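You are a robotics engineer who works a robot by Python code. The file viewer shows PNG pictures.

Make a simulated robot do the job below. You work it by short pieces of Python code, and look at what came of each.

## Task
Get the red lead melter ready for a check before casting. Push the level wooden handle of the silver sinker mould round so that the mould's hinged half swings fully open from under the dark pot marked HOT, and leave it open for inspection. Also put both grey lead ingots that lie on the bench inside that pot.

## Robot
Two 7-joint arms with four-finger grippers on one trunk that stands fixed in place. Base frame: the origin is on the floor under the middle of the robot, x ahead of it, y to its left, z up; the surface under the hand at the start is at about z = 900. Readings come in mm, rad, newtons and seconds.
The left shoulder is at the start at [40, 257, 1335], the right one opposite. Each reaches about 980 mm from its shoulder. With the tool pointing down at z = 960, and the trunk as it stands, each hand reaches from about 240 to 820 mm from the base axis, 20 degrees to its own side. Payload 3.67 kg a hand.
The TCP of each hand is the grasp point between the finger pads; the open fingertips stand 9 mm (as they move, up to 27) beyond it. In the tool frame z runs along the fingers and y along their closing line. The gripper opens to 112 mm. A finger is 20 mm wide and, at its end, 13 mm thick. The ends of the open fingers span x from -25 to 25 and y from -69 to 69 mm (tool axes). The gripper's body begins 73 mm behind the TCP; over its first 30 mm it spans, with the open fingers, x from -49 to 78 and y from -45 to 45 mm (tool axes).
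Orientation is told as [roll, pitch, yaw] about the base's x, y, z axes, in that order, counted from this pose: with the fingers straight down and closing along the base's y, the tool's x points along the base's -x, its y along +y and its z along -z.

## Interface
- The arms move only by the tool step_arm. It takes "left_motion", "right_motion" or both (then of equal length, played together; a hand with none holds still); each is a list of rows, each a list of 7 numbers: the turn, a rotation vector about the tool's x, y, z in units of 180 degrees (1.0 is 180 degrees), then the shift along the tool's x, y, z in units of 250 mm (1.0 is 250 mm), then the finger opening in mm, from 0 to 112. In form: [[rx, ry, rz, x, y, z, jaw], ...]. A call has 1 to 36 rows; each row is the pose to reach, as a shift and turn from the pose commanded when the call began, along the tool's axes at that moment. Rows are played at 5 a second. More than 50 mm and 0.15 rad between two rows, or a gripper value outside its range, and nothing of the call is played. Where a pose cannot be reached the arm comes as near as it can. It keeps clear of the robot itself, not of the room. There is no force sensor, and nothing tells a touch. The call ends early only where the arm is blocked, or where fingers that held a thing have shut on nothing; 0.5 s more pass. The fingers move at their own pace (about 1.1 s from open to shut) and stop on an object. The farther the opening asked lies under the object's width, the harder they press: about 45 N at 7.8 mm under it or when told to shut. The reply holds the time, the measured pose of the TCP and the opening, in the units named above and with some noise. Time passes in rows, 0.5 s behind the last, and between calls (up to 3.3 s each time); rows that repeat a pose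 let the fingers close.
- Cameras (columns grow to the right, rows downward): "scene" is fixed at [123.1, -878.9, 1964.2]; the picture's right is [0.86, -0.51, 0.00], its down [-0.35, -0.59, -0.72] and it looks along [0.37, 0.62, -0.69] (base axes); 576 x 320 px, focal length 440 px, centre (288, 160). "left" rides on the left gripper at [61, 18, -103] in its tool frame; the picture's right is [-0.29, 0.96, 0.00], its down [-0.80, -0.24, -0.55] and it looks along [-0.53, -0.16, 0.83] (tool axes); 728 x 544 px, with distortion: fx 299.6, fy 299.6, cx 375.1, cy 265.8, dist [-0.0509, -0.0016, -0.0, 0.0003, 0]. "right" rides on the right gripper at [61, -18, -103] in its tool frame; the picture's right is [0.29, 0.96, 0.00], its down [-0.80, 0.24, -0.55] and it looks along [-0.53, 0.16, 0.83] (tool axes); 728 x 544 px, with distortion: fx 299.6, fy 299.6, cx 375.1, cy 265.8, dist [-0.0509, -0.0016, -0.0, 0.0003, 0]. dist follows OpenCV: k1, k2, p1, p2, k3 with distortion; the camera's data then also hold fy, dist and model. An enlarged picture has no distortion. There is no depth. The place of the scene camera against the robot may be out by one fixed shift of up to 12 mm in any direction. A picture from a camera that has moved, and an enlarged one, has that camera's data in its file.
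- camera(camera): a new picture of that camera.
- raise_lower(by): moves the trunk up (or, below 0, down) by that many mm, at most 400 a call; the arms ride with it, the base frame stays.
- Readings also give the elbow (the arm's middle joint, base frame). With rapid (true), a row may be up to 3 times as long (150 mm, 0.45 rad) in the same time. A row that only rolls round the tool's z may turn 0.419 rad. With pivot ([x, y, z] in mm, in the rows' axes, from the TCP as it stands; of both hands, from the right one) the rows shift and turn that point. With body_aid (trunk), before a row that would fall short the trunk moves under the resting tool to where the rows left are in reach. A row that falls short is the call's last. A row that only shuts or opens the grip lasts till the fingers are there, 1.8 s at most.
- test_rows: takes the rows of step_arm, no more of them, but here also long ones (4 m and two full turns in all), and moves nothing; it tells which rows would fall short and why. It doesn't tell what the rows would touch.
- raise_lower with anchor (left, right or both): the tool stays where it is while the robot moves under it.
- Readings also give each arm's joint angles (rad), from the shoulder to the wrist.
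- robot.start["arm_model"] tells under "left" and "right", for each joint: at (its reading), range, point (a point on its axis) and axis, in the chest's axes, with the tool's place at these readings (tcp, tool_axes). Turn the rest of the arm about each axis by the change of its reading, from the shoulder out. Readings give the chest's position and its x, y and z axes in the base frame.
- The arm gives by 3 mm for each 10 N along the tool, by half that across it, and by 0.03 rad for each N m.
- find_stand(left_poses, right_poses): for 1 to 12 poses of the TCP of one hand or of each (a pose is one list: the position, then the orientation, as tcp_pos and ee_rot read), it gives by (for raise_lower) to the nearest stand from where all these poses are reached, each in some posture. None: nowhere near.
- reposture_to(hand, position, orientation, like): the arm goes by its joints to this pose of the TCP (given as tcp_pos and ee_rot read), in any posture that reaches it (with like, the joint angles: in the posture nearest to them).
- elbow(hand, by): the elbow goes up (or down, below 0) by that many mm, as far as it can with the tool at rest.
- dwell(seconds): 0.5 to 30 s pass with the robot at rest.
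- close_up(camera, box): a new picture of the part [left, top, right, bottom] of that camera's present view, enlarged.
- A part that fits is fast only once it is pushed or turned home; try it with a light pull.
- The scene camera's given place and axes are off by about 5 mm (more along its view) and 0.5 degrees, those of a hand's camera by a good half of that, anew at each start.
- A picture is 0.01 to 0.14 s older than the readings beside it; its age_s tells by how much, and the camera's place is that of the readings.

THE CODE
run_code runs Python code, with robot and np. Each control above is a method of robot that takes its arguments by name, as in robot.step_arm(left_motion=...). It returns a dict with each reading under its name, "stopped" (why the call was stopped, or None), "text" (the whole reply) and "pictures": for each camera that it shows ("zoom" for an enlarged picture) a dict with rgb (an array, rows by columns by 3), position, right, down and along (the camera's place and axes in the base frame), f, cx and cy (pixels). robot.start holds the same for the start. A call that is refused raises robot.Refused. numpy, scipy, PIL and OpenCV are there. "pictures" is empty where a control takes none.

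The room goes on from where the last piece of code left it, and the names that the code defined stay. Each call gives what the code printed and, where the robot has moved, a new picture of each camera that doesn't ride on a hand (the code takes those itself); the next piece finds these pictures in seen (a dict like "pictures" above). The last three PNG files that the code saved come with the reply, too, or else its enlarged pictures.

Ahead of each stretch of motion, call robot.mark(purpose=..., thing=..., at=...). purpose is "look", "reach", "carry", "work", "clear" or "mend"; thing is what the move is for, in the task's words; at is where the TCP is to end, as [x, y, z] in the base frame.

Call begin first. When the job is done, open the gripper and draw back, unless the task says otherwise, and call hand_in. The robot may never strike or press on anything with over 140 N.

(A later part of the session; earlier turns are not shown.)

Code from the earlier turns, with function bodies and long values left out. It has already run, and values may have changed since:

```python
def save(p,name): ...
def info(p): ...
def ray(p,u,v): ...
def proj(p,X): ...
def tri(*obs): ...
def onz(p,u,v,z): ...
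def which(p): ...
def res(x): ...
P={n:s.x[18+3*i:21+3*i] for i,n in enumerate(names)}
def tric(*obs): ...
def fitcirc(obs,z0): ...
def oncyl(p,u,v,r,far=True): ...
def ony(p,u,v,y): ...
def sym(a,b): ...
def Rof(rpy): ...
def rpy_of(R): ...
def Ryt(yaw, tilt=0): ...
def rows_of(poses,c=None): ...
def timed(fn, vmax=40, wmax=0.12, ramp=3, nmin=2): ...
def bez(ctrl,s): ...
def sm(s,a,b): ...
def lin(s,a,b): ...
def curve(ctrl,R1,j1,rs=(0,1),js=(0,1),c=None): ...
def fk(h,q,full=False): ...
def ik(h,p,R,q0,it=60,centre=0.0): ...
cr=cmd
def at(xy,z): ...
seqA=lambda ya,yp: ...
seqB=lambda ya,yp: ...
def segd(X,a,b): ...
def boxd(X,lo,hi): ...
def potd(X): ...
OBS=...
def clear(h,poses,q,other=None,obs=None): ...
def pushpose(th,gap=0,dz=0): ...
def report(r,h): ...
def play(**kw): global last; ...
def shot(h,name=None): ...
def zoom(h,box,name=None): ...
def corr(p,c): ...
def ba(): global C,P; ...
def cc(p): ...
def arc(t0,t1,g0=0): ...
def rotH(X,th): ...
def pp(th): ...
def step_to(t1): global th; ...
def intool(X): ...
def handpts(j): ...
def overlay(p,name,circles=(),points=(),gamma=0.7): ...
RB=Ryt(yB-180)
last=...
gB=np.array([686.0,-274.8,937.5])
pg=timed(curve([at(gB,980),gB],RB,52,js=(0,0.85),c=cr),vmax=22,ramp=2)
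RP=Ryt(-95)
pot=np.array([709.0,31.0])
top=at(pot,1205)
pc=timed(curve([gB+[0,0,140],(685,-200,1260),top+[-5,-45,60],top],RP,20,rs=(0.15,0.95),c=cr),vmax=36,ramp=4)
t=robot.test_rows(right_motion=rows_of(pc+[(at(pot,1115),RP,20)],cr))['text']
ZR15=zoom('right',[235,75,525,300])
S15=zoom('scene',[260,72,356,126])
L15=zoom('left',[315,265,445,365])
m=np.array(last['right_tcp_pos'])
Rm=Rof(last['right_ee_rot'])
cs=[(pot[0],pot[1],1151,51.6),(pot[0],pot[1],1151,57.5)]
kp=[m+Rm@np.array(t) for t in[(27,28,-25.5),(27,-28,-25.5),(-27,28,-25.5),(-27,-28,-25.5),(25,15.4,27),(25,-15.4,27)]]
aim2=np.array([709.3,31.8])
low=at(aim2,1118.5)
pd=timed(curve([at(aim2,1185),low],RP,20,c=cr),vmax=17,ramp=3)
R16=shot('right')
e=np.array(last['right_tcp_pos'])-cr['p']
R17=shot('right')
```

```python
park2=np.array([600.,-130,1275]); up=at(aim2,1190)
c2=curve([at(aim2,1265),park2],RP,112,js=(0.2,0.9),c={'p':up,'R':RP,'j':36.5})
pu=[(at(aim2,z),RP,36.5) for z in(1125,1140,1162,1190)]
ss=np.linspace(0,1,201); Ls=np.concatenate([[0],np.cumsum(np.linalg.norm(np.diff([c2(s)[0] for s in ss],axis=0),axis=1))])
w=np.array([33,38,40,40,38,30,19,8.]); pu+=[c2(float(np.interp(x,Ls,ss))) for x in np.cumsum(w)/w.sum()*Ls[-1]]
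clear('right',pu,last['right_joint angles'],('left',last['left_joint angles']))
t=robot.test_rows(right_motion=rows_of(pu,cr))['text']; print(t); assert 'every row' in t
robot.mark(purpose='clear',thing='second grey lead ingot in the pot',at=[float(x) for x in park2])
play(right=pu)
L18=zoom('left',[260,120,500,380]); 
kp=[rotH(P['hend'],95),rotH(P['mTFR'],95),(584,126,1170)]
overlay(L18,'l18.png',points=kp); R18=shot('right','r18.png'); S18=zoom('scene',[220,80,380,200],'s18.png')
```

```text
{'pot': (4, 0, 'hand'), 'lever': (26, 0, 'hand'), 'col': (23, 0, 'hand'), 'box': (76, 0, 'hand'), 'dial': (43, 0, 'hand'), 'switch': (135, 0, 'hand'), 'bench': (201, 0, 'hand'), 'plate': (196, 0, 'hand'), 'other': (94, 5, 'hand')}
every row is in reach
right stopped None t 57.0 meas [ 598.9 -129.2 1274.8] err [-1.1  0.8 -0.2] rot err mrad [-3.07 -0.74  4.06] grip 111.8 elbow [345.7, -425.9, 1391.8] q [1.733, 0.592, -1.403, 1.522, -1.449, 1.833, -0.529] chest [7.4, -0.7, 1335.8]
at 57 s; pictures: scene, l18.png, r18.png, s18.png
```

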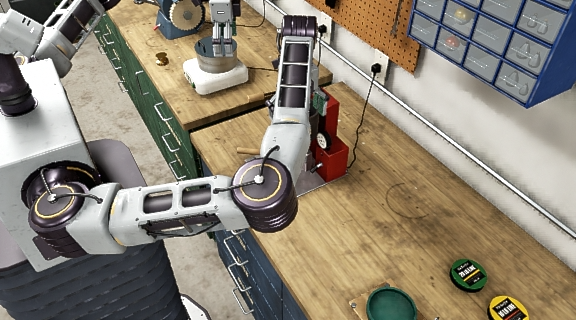

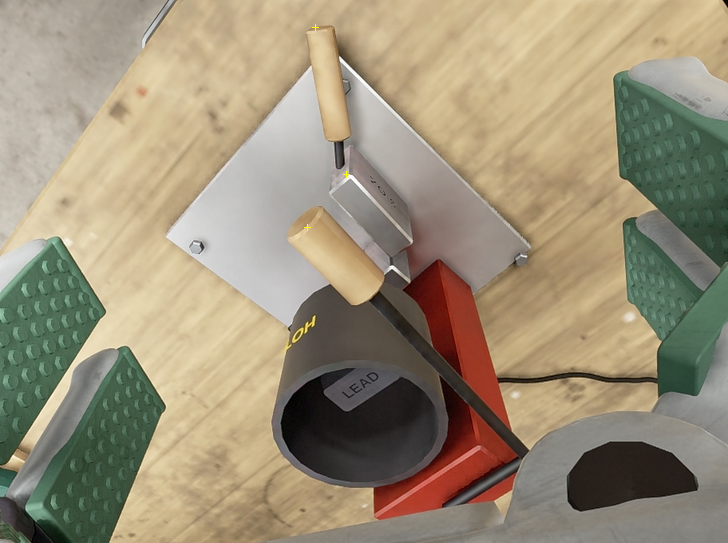

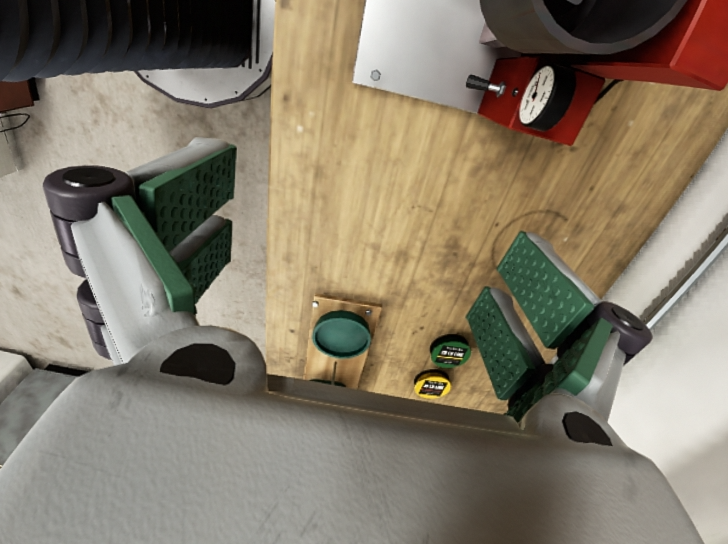

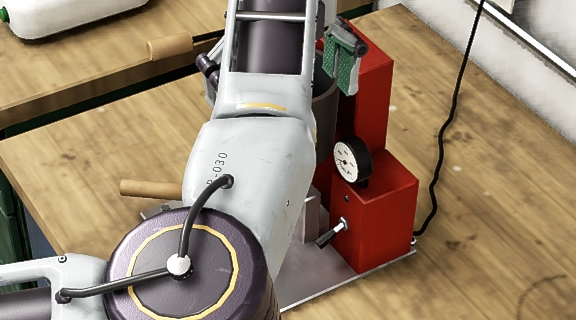

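Request:
hand_in()

```text
Handed in.
```

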